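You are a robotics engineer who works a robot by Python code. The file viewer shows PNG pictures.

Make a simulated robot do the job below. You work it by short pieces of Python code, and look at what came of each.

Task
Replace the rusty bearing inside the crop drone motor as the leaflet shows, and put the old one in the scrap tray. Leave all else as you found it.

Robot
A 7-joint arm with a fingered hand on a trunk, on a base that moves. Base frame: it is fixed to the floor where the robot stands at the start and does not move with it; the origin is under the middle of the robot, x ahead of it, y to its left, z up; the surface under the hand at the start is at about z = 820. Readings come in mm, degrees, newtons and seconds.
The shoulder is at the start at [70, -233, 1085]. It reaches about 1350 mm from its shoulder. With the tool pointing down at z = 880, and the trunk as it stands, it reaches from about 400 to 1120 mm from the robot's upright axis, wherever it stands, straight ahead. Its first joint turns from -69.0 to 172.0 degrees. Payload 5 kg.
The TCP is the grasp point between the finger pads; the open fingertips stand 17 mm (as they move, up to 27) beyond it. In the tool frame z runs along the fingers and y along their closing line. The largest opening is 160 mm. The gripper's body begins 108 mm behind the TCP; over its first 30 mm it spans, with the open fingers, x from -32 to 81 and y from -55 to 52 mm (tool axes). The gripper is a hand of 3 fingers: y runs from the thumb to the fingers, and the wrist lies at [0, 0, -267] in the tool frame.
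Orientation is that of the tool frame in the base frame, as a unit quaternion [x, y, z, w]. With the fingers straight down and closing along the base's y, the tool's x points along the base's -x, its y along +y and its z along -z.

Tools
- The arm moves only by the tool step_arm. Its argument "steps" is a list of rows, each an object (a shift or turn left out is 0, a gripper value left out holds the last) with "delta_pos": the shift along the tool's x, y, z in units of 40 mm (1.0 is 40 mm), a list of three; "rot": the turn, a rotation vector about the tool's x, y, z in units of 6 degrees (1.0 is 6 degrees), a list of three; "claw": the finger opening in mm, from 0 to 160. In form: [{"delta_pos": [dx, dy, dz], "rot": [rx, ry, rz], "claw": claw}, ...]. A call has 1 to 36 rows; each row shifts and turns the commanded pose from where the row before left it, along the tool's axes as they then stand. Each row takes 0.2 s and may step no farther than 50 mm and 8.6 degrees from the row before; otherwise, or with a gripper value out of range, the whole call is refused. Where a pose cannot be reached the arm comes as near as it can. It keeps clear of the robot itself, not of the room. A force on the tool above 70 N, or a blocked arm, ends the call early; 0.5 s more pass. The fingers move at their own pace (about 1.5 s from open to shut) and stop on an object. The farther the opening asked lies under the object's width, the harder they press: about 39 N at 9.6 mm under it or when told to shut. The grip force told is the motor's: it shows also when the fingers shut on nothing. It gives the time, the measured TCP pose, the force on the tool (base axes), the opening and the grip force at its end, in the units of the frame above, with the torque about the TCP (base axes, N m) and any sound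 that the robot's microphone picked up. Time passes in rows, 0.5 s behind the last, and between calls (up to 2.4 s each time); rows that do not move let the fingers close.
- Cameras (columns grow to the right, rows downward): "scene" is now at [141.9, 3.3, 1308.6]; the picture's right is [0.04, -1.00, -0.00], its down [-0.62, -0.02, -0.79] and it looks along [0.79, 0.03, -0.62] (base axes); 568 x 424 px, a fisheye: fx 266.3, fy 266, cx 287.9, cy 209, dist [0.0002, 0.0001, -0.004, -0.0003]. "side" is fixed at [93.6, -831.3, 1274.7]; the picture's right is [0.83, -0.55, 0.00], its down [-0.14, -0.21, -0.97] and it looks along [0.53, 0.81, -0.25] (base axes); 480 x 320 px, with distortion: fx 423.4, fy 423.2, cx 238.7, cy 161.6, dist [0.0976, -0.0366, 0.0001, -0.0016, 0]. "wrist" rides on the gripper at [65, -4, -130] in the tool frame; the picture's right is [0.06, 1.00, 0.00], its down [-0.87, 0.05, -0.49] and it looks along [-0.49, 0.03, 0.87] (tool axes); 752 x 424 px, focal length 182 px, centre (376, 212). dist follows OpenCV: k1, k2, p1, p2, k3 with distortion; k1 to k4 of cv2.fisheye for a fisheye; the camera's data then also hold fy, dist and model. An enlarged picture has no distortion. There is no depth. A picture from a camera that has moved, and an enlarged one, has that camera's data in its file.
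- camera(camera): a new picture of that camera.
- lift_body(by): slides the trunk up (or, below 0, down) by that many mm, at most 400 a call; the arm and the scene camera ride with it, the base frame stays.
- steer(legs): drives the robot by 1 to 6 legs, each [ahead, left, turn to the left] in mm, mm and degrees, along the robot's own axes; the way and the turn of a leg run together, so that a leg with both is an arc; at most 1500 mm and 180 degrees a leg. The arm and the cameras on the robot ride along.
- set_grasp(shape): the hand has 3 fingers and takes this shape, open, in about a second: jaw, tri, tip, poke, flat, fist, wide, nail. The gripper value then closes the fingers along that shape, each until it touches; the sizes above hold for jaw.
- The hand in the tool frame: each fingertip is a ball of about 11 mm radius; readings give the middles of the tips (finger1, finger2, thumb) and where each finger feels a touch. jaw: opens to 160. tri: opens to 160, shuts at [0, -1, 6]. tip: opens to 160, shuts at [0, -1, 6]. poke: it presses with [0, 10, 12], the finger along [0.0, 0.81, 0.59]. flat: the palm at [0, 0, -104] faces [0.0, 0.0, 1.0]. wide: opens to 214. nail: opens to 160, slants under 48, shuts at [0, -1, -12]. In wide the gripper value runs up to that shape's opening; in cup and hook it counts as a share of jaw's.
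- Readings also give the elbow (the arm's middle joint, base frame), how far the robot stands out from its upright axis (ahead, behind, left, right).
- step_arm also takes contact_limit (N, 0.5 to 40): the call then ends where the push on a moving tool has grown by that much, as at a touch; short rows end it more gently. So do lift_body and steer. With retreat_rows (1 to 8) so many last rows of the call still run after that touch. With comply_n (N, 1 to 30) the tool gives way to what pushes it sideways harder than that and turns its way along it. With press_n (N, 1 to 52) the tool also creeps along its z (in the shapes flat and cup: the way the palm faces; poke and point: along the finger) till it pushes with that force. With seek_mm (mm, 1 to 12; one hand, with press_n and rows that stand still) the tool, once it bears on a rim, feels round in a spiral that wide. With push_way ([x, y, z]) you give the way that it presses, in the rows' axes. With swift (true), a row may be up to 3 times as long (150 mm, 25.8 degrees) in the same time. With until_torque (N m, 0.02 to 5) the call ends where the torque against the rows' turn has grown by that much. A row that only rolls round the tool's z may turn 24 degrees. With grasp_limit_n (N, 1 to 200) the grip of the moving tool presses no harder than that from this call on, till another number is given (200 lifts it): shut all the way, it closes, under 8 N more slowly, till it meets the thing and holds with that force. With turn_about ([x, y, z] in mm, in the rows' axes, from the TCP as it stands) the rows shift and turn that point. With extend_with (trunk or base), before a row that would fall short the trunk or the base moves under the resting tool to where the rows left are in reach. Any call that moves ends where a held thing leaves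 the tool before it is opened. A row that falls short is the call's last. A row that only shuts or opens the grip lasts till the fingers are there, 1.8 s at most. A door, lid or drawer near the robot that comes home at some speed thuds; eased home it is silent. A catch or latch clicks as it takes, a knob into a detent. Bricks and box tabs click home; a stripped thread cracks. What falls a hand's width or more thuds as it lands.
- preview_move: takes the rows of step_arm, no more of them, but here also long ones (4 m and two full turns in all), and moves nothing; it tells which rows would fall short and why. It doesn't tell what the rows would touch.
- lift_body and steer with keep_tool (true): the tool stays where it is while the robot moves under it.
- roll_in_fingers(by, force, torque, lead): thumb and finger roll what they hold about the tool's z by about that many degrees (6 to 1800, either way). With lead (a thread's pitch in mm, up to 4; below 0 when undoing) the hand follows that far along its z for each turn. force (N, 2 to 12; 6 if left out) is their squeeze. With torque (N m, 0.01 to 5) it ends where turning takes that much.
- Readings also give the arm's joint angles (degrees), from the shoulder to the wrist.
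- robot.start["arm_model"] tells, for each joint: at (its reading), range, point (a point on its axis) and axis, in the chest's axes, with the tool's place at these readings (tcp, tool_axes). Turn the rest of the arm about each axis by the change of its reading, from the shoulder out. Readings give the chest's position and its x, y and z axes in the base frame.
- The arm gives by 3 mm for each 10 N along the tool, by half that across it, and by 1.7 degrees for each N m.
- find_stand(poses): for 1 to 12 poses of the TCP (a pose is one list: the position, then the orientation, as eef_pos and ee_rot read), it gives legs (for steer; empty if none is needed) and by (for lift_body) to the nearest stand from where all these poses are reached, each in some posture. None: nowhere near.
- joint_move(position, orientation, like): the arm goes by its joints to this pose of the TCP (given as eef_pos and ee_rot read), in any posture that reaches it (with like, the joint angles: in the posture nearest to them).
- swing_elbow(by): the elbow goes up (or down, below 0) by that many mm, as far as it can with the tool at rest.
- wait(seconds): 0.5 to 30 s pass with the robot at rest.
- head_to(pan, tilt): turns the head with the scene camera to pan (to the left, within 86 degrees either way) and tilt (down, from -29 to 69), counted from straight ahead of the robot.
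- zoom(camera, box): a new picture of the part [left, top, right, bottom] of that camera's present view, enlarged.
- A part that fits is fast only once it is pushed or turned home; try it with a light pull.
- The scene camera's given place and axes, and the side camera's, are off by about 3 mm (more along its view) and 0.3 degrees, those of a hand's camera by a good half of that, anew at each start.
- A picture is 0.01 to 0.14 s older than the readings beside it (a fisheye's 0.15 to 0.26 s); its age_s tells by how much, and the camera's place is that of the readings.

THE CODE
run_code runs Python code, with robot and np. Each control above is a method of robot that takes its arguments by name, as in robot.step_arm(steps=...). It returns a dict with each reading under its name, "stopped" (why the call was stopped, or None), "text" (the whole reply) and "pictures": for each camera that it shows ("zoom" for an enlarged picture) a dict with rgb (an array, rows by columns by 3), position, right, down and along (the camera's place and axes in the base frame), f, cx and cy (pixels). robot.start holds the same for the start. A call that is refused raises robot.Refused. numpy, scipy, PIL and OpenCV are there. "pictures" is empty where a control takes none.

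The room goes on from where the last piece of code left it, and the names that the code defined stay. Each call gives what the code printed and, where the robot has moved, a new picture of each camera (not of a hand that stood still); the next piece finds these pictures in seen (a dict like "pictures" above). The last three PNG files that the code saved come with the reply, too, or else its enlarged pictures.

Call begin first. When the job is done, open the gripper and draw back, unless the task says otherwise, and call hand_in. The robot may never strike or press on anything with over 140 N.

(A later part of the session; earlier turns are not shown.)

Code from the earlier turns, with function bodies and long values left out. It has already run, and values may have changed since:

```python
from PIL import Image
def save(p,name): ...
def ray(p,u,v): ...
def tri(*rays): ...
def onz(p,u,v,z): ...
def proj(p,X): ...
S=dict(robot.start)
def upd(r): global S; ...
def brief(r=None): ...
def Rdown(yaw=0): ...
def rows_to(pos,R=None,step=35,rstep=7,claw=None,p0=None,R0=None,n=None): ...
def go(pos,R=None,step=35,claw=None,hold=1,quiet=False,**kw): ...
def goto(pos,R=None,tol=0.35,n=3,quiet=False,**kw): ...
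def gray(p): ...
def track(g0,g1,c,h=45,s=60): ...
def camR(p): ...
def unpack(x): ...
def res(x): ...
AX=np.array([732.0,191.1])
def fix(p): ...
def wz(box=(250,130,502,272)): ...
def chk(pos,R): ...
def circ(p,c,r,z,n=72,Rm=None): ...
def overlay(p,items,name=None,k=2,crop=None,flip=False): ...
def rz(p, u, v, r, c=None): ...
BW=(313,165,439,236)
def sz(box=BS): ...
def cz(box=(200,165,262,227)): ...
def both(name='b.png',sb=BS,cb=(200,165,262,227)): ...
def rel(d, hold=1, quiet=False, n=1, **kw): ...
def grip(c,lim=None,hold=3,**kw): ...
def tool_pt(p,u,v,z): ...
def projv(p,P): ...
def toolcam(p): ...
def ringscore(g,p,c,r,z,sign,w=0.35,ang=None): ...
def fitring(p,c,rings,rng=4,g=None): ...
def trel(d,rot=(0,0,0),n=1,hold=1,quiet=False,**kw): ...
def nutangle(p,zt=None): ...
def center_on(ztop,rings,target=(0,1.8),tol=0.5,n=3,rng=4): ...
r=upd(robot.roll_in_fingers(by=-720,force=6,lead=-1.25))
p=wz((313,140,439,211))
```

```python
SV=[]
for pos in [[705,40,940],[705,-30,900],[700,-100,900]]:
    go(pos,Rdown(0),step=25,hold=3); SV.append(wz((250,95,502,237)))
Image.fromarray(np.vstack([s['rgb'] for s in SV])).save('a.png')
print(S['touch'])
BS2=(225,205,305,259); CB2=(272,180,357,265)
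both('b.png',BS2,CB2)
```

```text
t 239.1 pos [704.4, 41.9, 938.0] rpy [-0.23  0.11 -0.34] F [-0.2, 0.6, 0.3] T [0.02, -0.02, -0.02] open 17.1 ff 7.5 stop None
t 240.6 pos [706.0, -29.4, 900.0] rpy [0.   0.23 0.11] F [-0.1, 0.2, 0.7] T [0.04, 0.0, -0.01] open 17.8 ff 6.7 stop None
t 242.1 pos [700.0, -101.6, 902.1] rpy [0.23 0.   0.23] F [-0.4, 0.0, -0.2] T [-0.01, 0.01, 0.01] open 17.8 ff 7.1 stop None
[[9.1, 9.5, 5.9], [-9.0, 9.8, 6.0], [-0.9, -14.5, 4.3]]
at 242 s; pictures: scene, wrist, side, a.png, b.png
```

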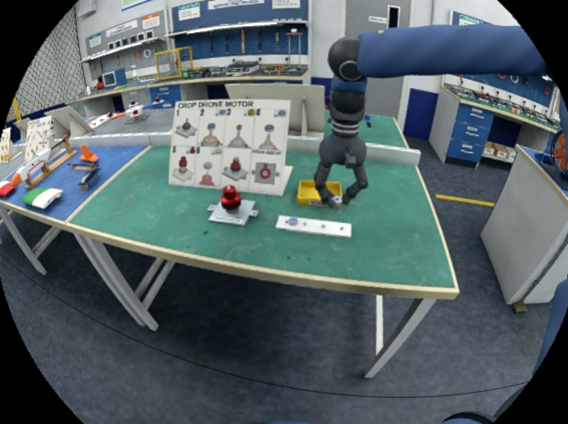

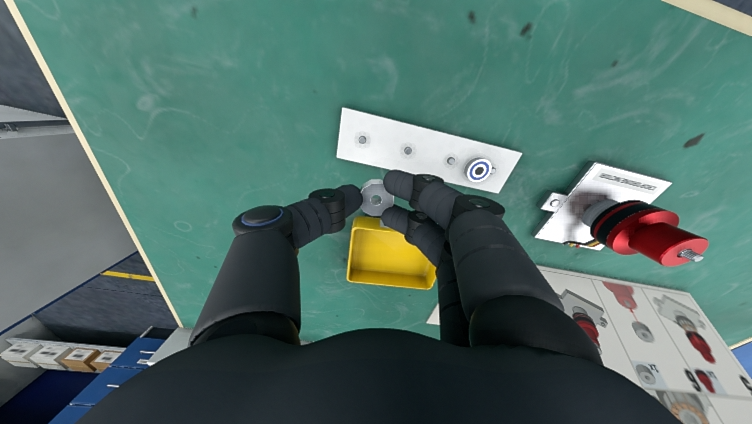

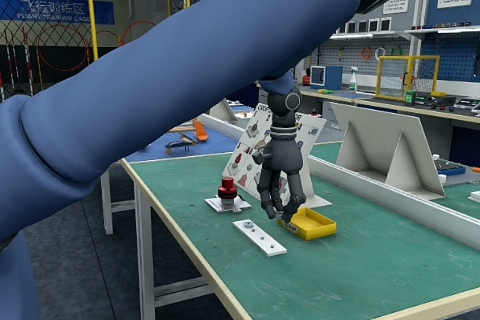

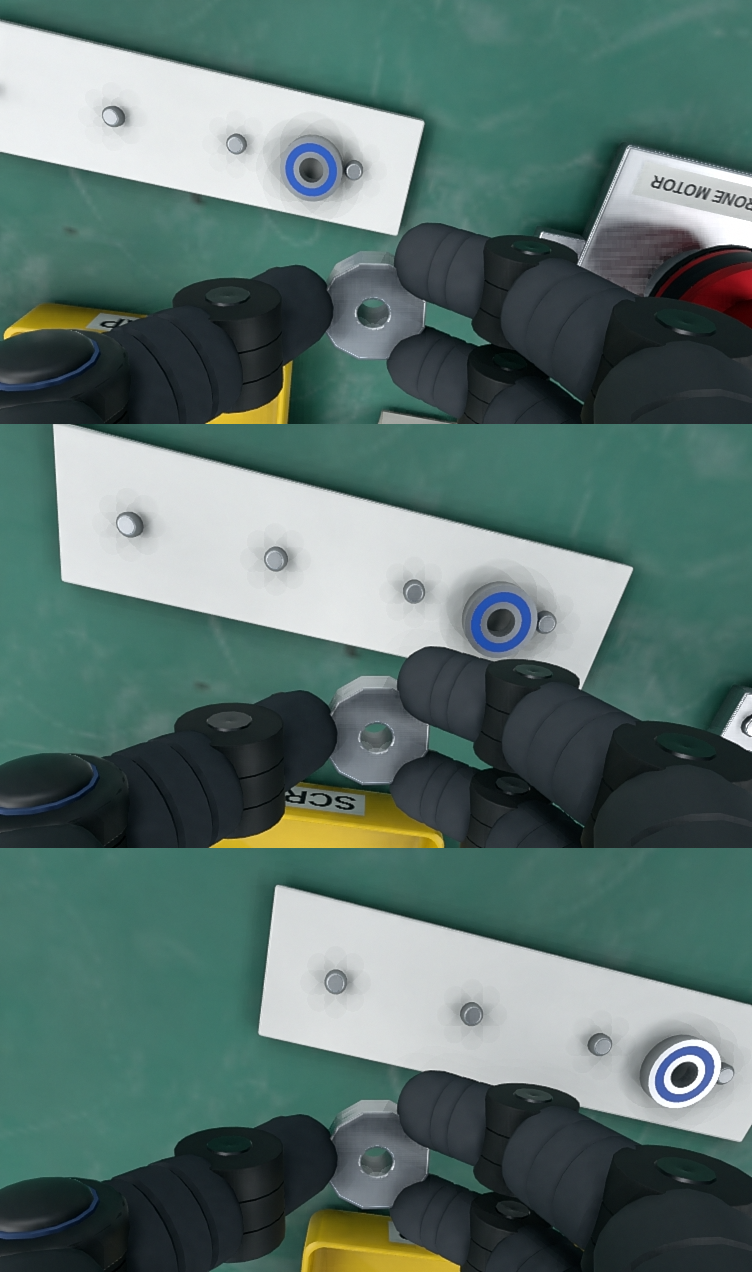

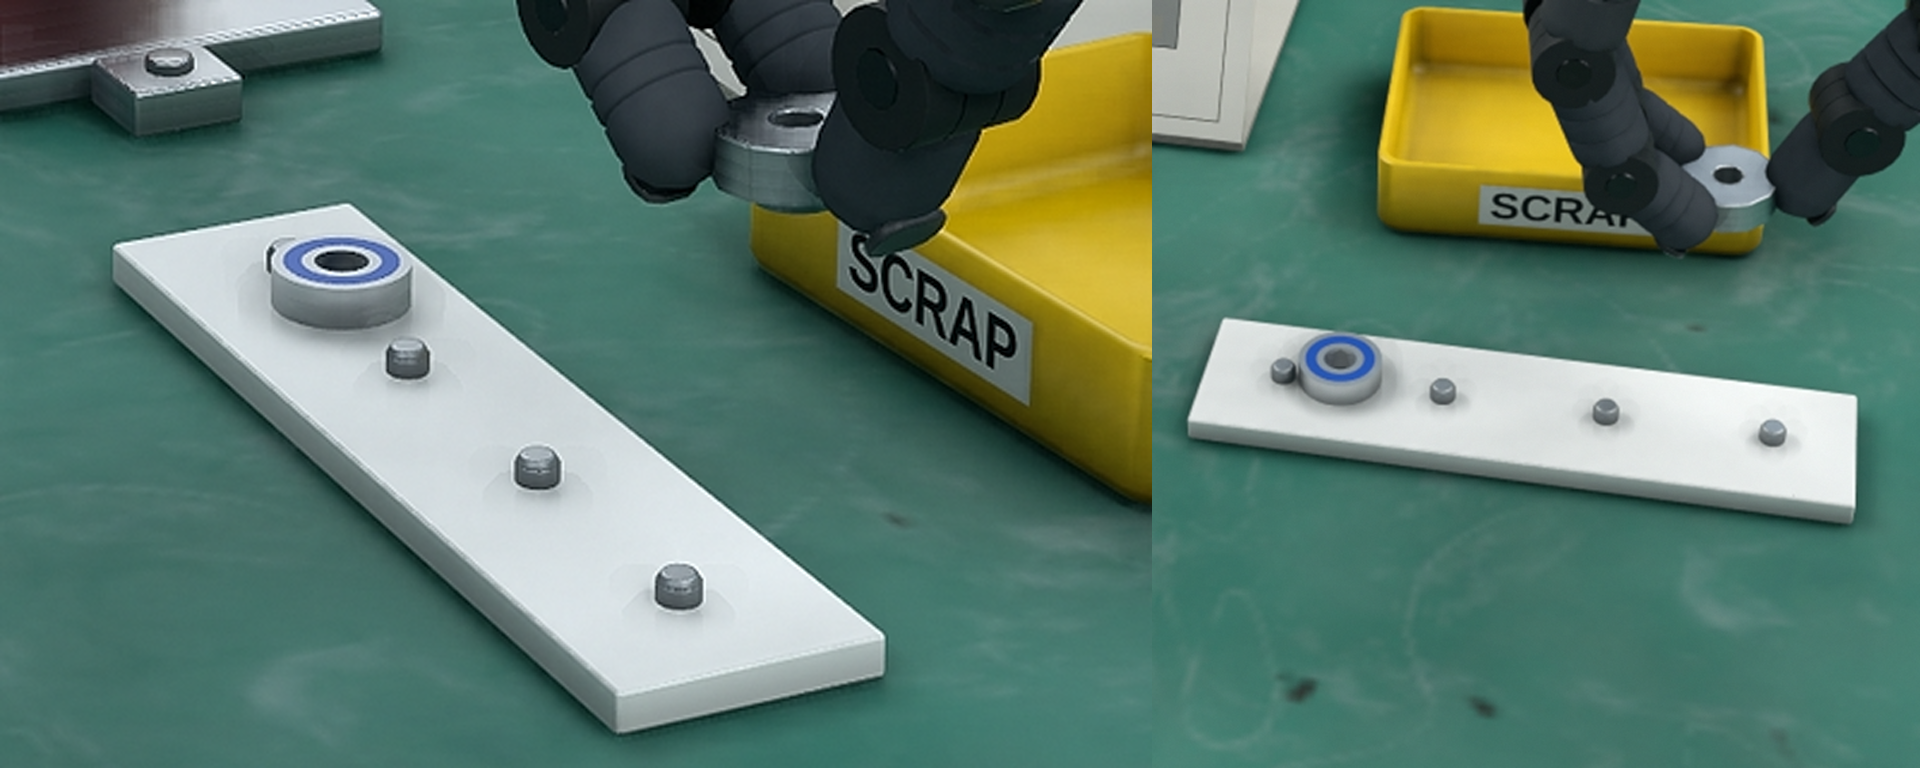

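```python
PG={}
PG[1]=tri(ray(SV[0],355,171),ray(SV[1],547,199),ray(SV[2],727,227))
PG[2]=tri(ray(SV[0],236,144),ray(SV[1],414,168),ray(SV[2],602,197))
PG[3]=tri(ray(SV[0],113,117),ray(SV[1],275,135),ray(SV[2],472,167))
PG[4]=tri(ray(SV[1],128,101),ray(SV[2],335,135))
print(PG)
print('new',tri(ray(SV[0],311,170),ray(SV[1],501,199),ray(SV[2],685,226)))
print('corner',tri(ray(SV[0],424,122),ray(SV[1],633,144)),tri(ray(SV[1],62,156),ray(SV[2],259,186)))
go([620,-60,880],Rdown(0),step=25,hold=2)
go([620,-60,850],Rdown(0),step=15,hold=2)
r=rel([0,0,-16],n=16,contact_limit=2.0); print(r['text'])
BS3=(190,225,270,279); CB3=(285,205,345,265)
both('b.png',BS3,CB3); save(wz(BW),'a.png')
```

```text
{1: (array([688.67,  31.97, 829.95]), [0.28, 0.48, 0.22]), 2: (array([681.06, -17.88, 828.61]), [0.35, 0.64, 0.32]), 3: (array([673.6 , -67.63, 827.6 ]), [0.47, 0.88, 0.45]), 4: (array([ 666.4 , -118.16,  823.7 ]), [0.47, 0.47])}
new (array([688.67,  13.91, 833.59]), [0.39, 0.66, 0.37])
corner (array([668.06,  59.34, 827.17]), [0.22, 0.22]) (array([ 687.13, -146.73,  820.28]), [0.48, 0.48])
t 243.4 pos [619.4, -59.3, 877.2] rpy [ 0.   -0.34 -0.23] F [-0.7, 0.2, -0.4] T [-0.04, -0.02, 0.01] open 16.3 ff 6.9 stop None
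t 244.3 pos [618.6, -58.4, 852.9] rpy [ 0.11  0.23 -0.11] F [-0.4, -0.2, -0.3] T [0.0, 0.0, 0.0] open 16.3 ff 6.7 stop None
t 247.9 pos [620.8, -59.2, 838.5] rpy [ 0.11  0.23 -0.11] F [0.5, -0.4, 1.8] T [-0.01, 0.01, -0.02] open 16.3 ff 8.2 stop stopped in row 16: the force on the tool changed by as much as was asked; the commanded pose now lies on the row's line, as far along as the tool got
   mean None
time_s: 247.9
eef_pos: [620.8, -59.2, 838.5]
ee_rot: [0.001, 1.0, 0.001, -0.002]
contact_force: [0.5, -0.4, 1.8]
wrist_torque: [-0.01, 0.01, -0.02]
opening: 16.3
finger_force: 8.2
shape: tip
fingertips: [[14.4, 13.4, 5.8], [-15.6, 15.1, 6.4], [-0.3, -22.7, 5.3]]
touch: [[10.3, 8.9, 8.6], [-8.8, 8.9, 5.8], [-1.0, -15.4, 6.9]]
joint angles: [122.7, 26.1, -116.2, 122.2, -65.5, 19.0, 93.7]
elbow: [516.3, -450.0, 1351.9]
joints allow a turn about the tool's z of: [80.0, -270.0]
trunk travel left (down, up): [-475.0, 465.0]
robot x, y, heading: [1.6, 3.2, -0.1]
stands out: [671.0, 280.0, 280.0, 544.0]
chest position: [4.7, -3.0, 1085.0]
chest axes: [[1.0, 0.0, -0.0042], [0.0, 1.0, 0.0029], [0.0042, -0.0029, 1.0]]
head pan, tilt: [2.3, 37.8]
stopped in row 16: the force on the tool changed by as much as was asked; the commanded pose now lies on the row's line, as far along as the tool got
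at 248 s; pictures: scene, wrist, side, b.png, a.png
```

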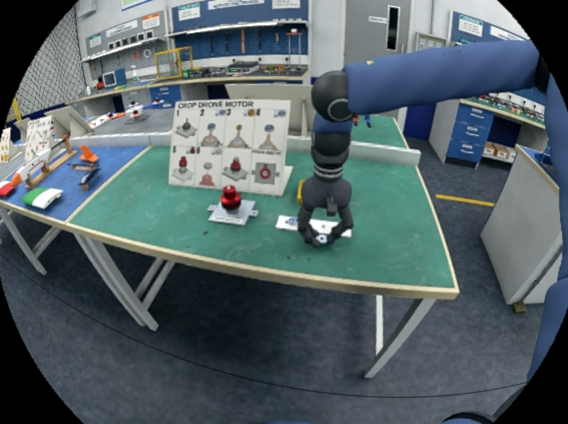

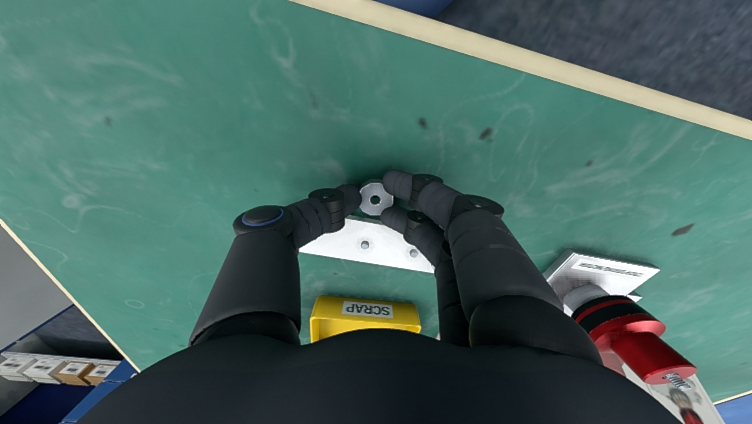

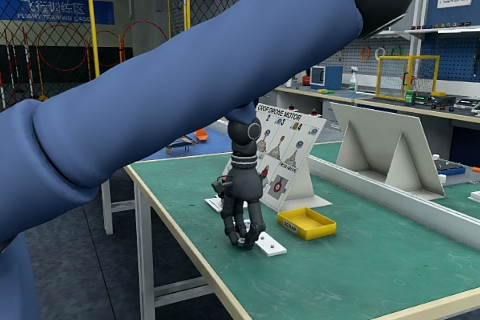

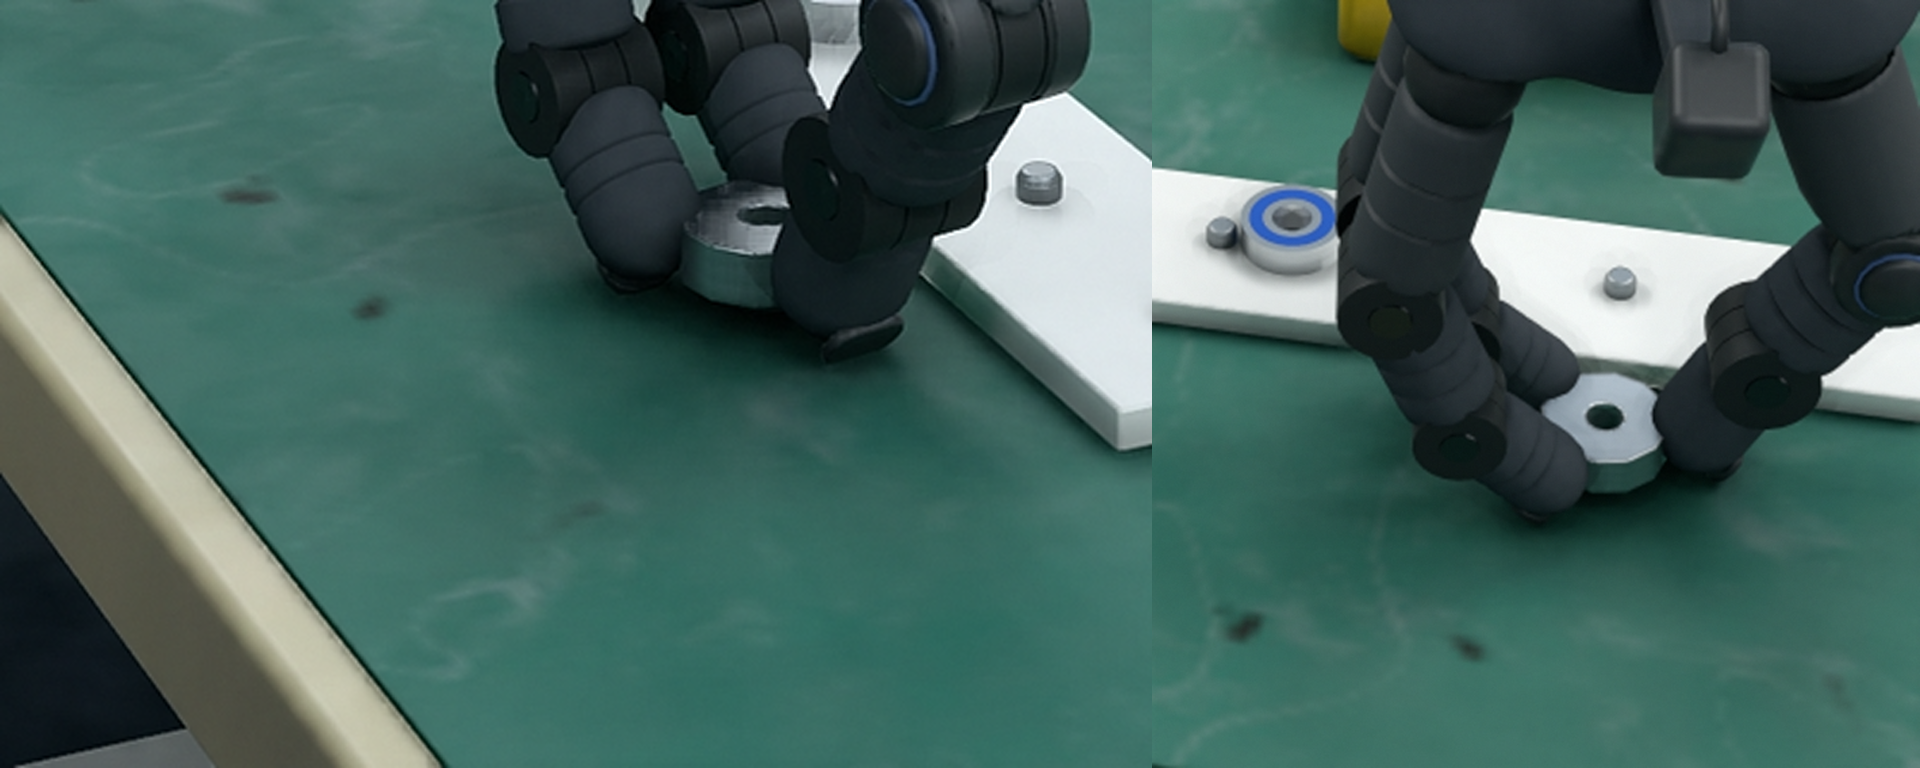

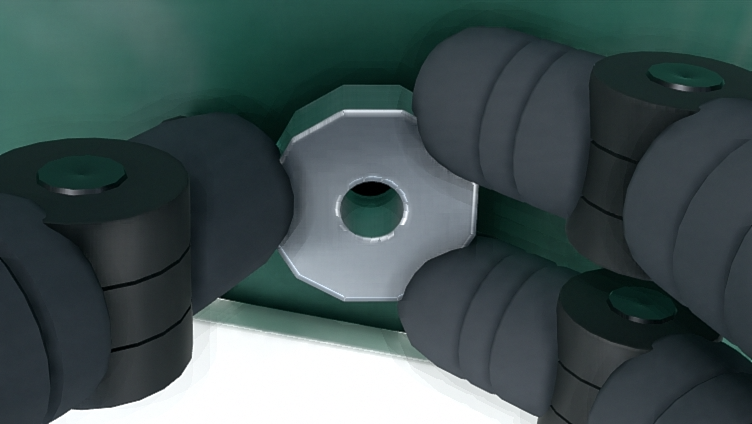

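```python
grip(22,hold=1); grip(36,hold=1)
p=wz(BW); NUTP=p; q=toolcam(p); c,s=fitring(q,(0,0),[(4.4,4,1)]); print(c,s); overlay(q,[(c,14.5,4),(c,4.4,4)],'a.png')
rel([0,0,60],n=4,hold=2)
both('b.png',BS3,CB3)
```

```text
t 248.8 pos [620.1, -60.1, 838.4] rpy [ 0.11  0.23 -0.11] F [0.6, 0.4, 0.7] T [-0.03, 0.0, -0.01] open 21.6 ff 0.0 stop None
   mean [0.18, -0.19, 0.69] [[14.9, 17.0, 6.0], [-15.5, 17.1, 6.2], [-0.3, -26.3, 4.4]] [('touch', [None, None, [-4.0, -27.9, 18.0]])]
t 249.9 pos [620.1, -60.2, 838.4] rpy [ 0.11  0.23 -0.11] F [-0.5, -0.2, 0.4] T [-0.04, -0.01, 0.0] open 37.1 ff 0.1 stop None
   mean [-0.1, -0.42, 0.2] [[15.7, 27.2, 5.8], [-15.6, 27.3, 6.0], [0.5, -30.5, 3.8]] []
[-1.29 -0.68] 10.0787935256958
t 251.3 pos [622.5, -60.7, 898.7] rpy [ 0.11  0.23 -0.23] F [0.0, 0.3, 0.1] T [0.04, -0.02, 0.02] open 36.2 ff 0.0 stop None
   mean [-0.16, 0.33, 0.31]
at 251 s; pictures: scene, wrist, side, a.png, b.png
```

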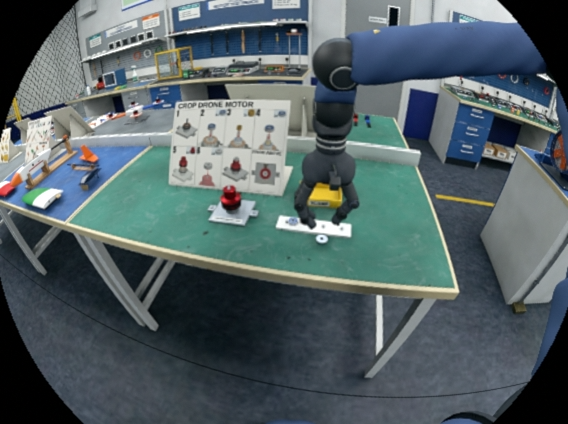

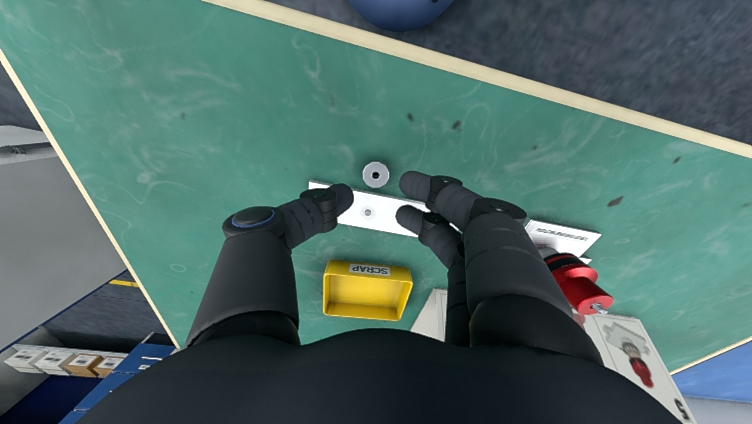

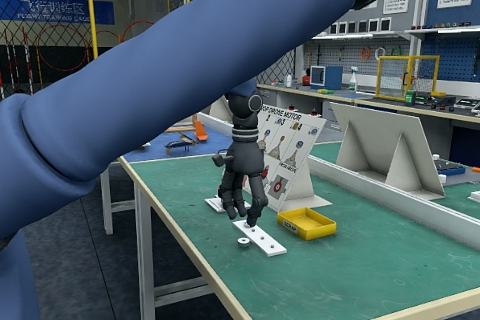

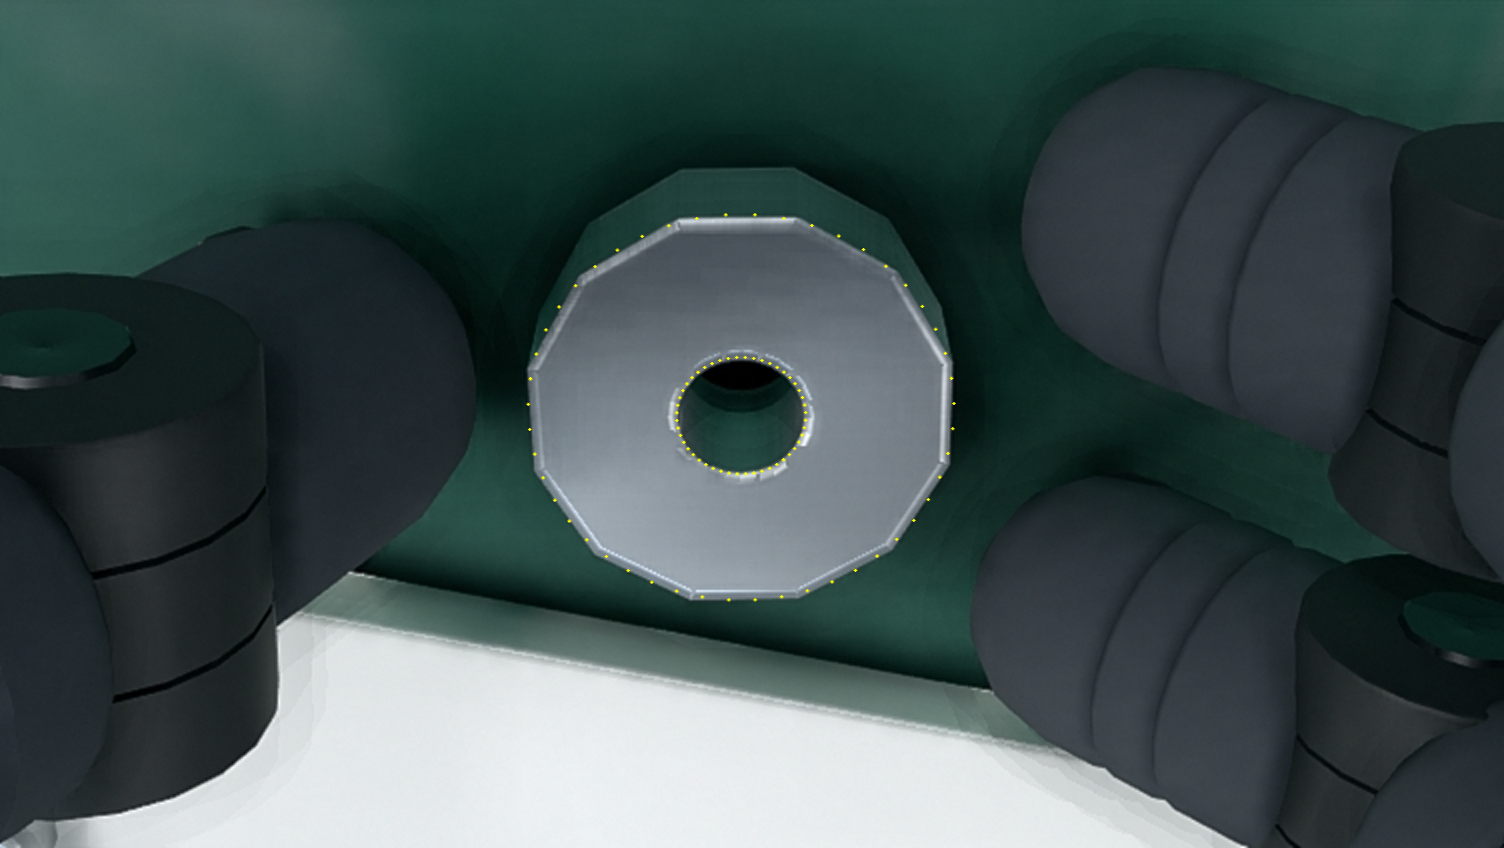

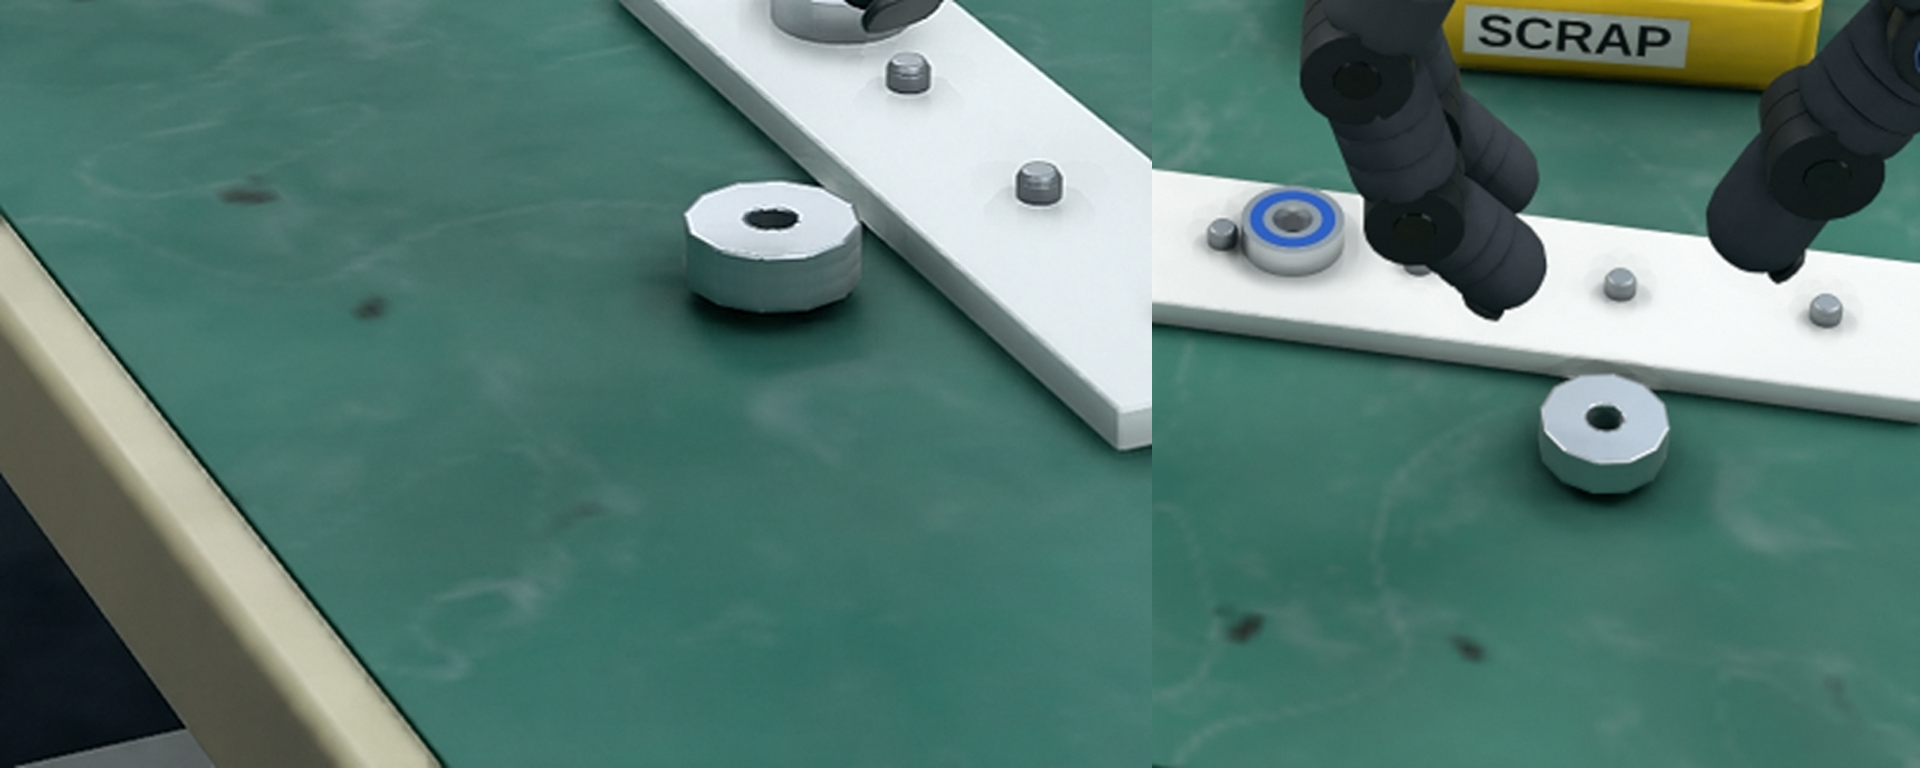

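```python
NUT=np.array([621.5,-60.8])
go([640,-20,960],Rdown(0),claw=60,hold=0,quiet=True)
go([732,190,960],Rdown(0),hold=3)
go([732,190,925],Rdown(0),hold=2)
p=wz(BW); q=toolcam(p); zt=S['eef_pos'][2]
overlay(p,[(AX,17.5,906),(AX,3,915.5),(AX,5.7,907)],'a.png')
```

```text
t 254.5 pos [733.5, 192.4, 959.9] rpy [0.11 0.23 0.23] F [0.2, 0.8, 0.9] T [0.01, -0.02, 0.0] open 60.3 ff 0.1 stop None
t 255.6 pos [730.8, 190.3, 924.9] rpy [ 0.23 -0.23 -0.11] F [0.4, 0.7, 1.0] T [0.03, -0.01, 0.0] open 60.3 ff 0.1 stop None
at 256 s; pictures: scene, wrist, side, a.png
```

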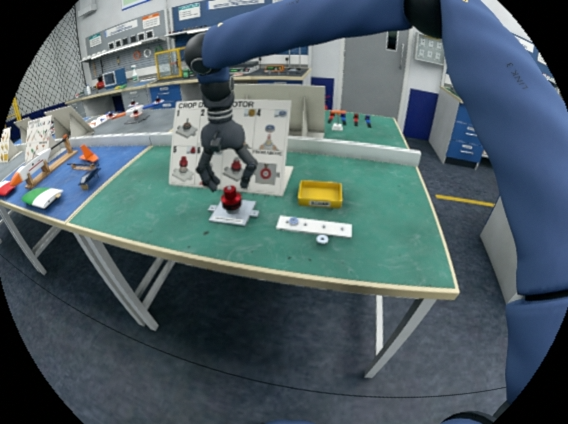

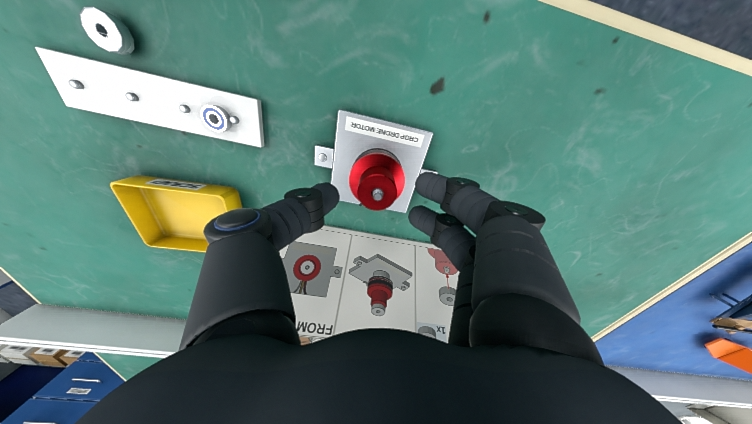

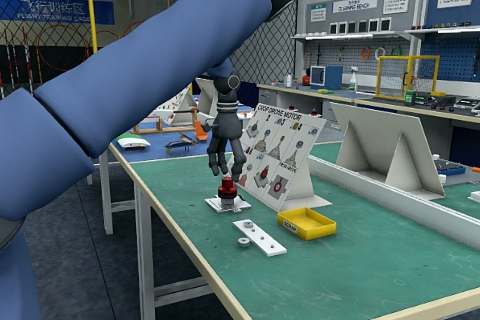

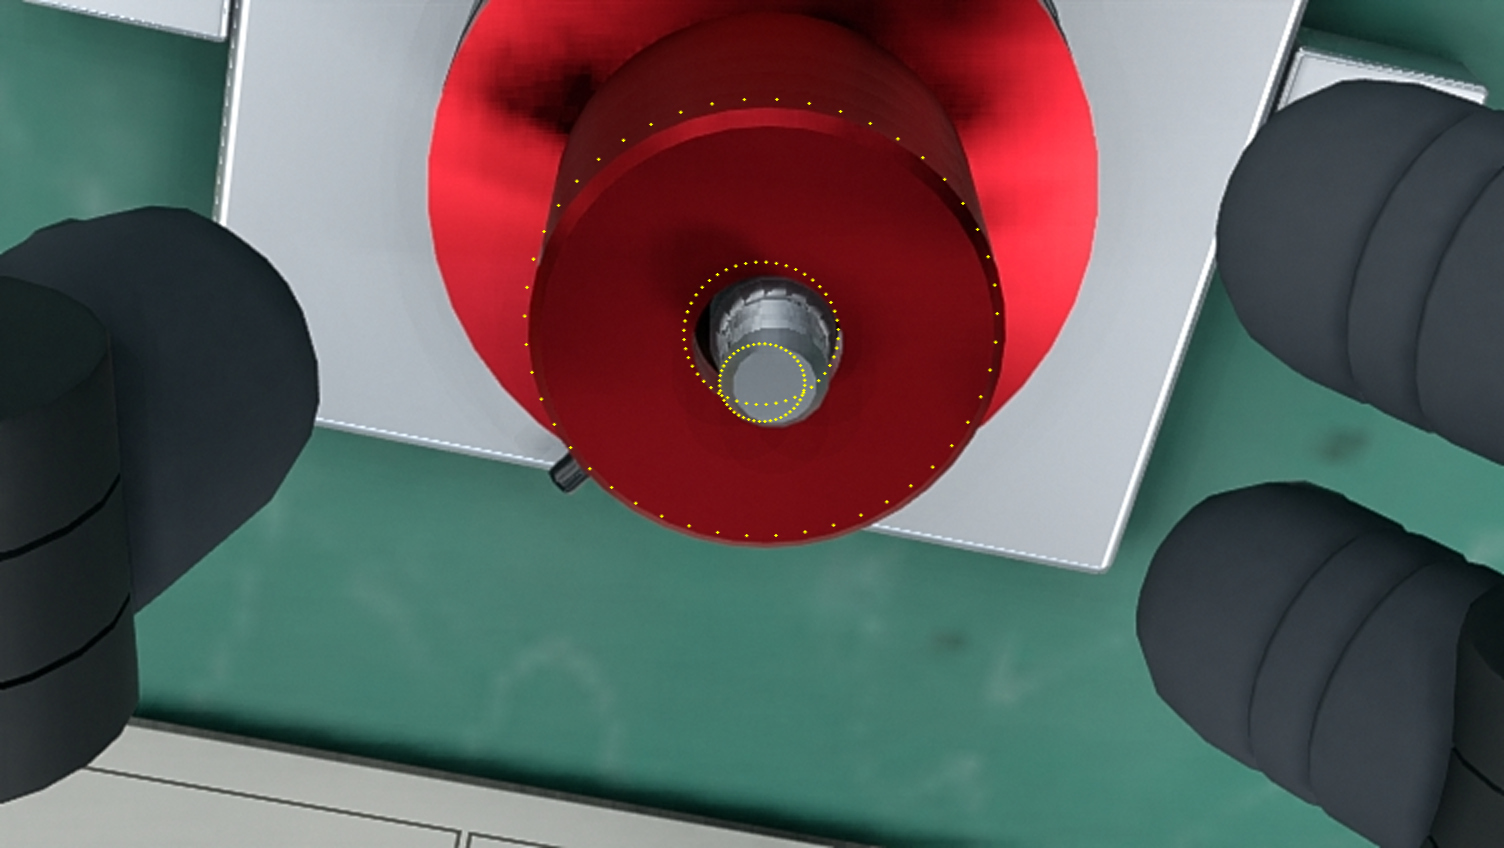

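```python
rel([1.0,0,-21],n=5,hold=2,contact_limit=4)
p=wz(BW); q=toolcam(p); zt=S['eef_pos'][2]-906
red=lambda p:(p['rgb'][...,0].astype(np.float32)-p['rgb'][...,1].astype(np.float32))
c,s=fitring(q,(0,1.5),[(17.5,zt,-1,0.35,np.arange(130,231,3)),(5.6,zt-1,1)],g=red(p)); print(c,s)
overlay(q,[(c,17.5,zt),(c,5.6,zt-1)],'a.png'); both()
```

```text
t 257.2 pos [733.3, 189.6, 905.0] rpy [ 0.23 -0.23 -0.11] F [-0.3, -0.6, 0.6] T [0.03, -0.02, 0.0] open 60.3 ff 0.1 stop None
   mean [0.24, 0.71, -0.16]
[-1.74  1.32] 15.932140350341797
at 257 s; pictures: scene, wrist, side, a.png, b.png
```

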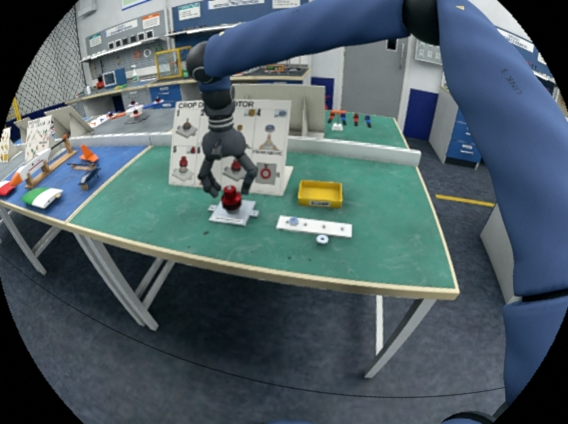

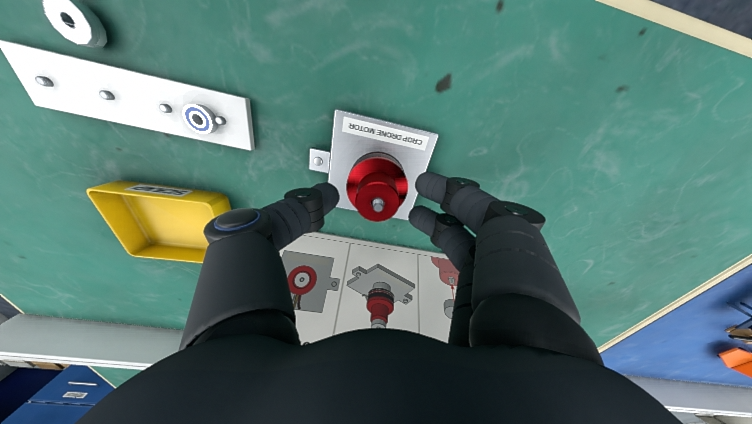

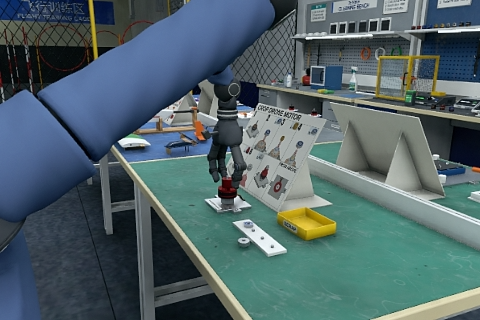

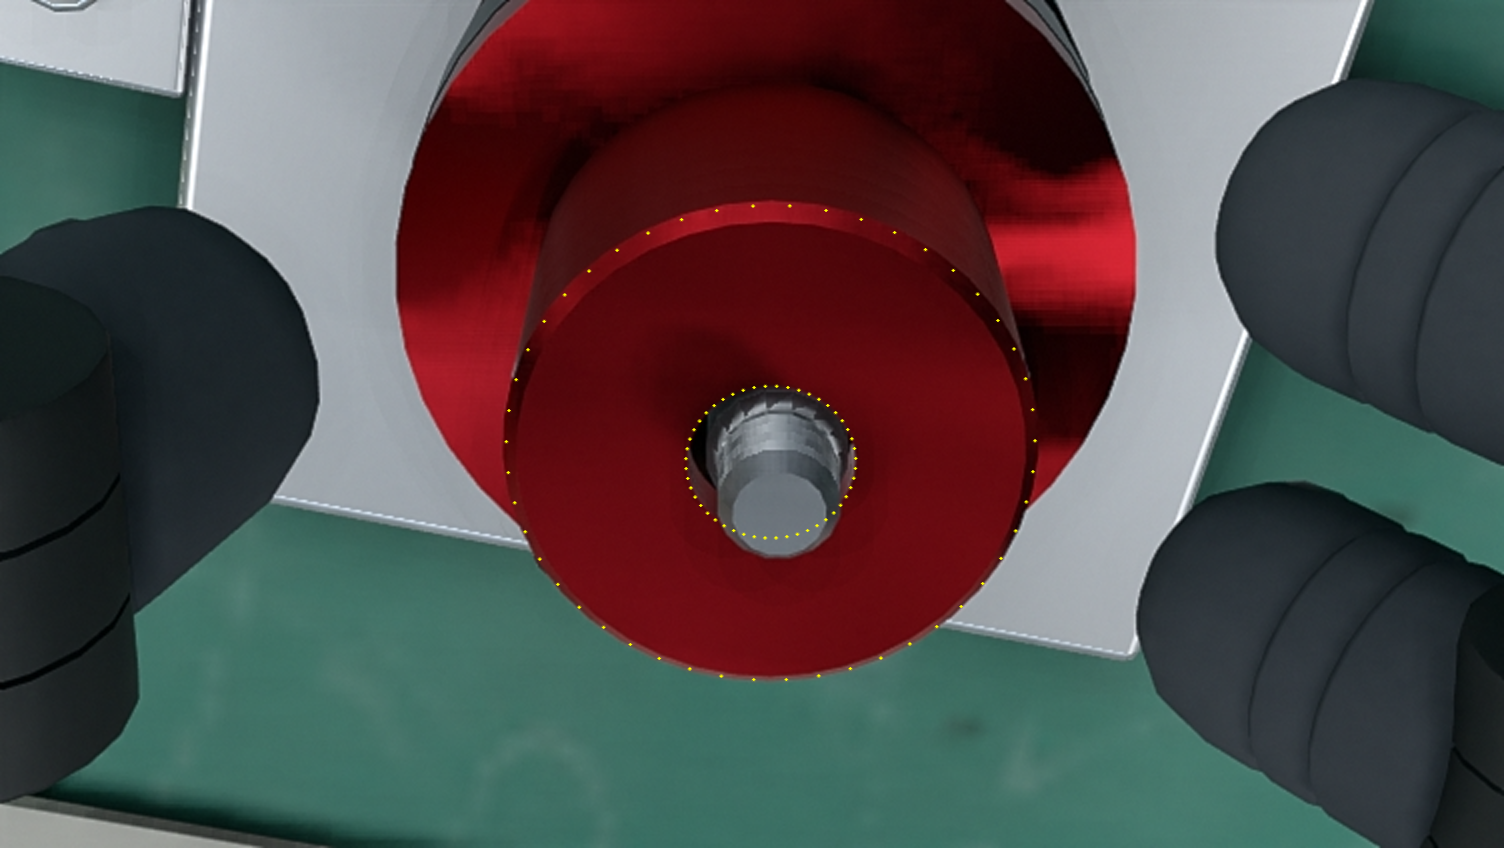

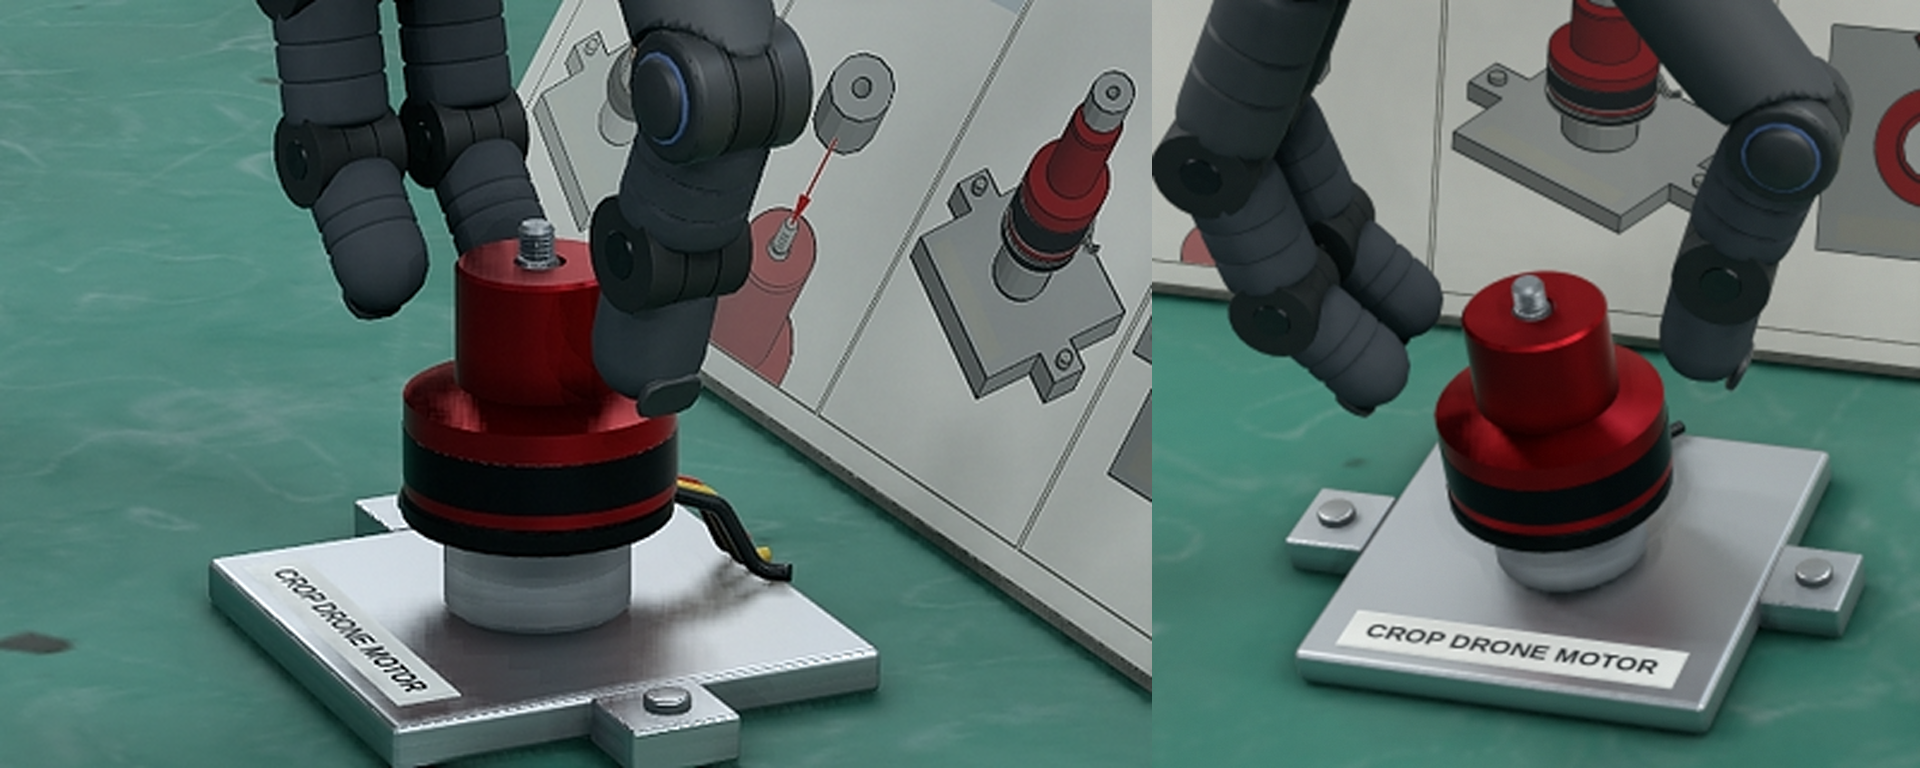

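```python
trel([-1.4,0.3,0],hold=1)
grip(38,hold=1); grip(0,15,hold=4)
for i in range(4):
    r=rel([0,0,3],n=2,hold=3,contact_limit=15); print('  ',r.get('touch'))
    if r['stopped']: break
p=wz(BW); save(p,'a.png'); both()
```

```text
t 257.7 pos [732.9, 190.5, 903.7] rpy [ 0.23 -0.23 -0.11] F [-0.5, -0.6, -0.2] T [0.0, -0.03, 0.01] open 60.3 ff 0.1 stop None
   mean None
t 259.4 pos [732.8, 190.5, 903.7] rpy [ 0.23 -0.23 -0.11] F [0.1, -0.1, 0.0] T [0.0, -0.04, -0.03] open 38.3 ff 0.0 stop None
   mean [0.01, -0.08, 0.0] [[14.4, 28.9, 6.1], [-15.2, 29.3, 6.0], [-0.5, -31.4, 4.2]] []
t 261.3 pos [732.9, 190.5, 903.5] rpy [ 0.23 -0.23 -0.11] F [0.3, 0.5, 0.3] T [0.0, 0.02, 0.0] open 27.3 ff 13.0 stop None
   mean [-0.11, 0.27, 0.14] [[14.9, 22.1, 6.6], [-15.1, 21.9, 5.4], [0.3, -26.4, 3.8]] [('touch', [[10.9, 16.5, 6.6], [-10.2, 15.3, 6.1], [1.5, -16.5, 4.5]])]
t 262.5 pos [733.2, 190.6, 907.6] rpy [ 0.23 -0.23 -0.11] F [-0.2, -0.4, -0.3] T [-0.03, 0.0, -0.01] open 26.7 ff 15.0 stop None
   mean [0.33, 0.13, -0.96]
   [[9.8, 16.4, 6.5], [-11.2, 15.4, 6.3], [1.3, -15.8, 3.4]]
t 263.7 pos [733.5, 190.2, 910.2] rpy [ 0.23 -0.23 -0.11] F [-1.3, 0.0, -0.6] T [0.04, 0.01, -0.01] open 26.7 ff 15.8 stop None
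   mean [-0.74, -0.16, -1.44]
   [[10.1, 15.5, 6.5], [-10.7, 14.4, 5.8], [0.7, -16.2, 3.8]]
t 264.9 pos [734.3, 190.2, 912.8] rpy [ 0.23 -0.23 -0.11] F [0.0, 0.3, -0.9] T [-0.03, -0.02, -0.01] open 26.7 ff 15.1 stop None
   mean [-1.19, 0.08, -1.46]
   [[10.2, 16.3, 5.9], [-11.1, 15.0, 5.8], [1.0, -15.6, 3.9]]
t 266.1 pos [733.6, 190.7, 916.4] rpy [ 0.23 -0.23 -0.11] F [0.0, -0.5, -1.3] T [0.02, 0.0, 0.02] open 26.7 ff 15.0 stop None
   mean [-0.19, -0.04, -1.17]
   [[9.9, 16.3, 6.3], [-11.4, 14.9, 5.5], [1.1, -16.3, 4.5]]
at 266 s; pictures: scene, wrist, side, a.png, b.png
```

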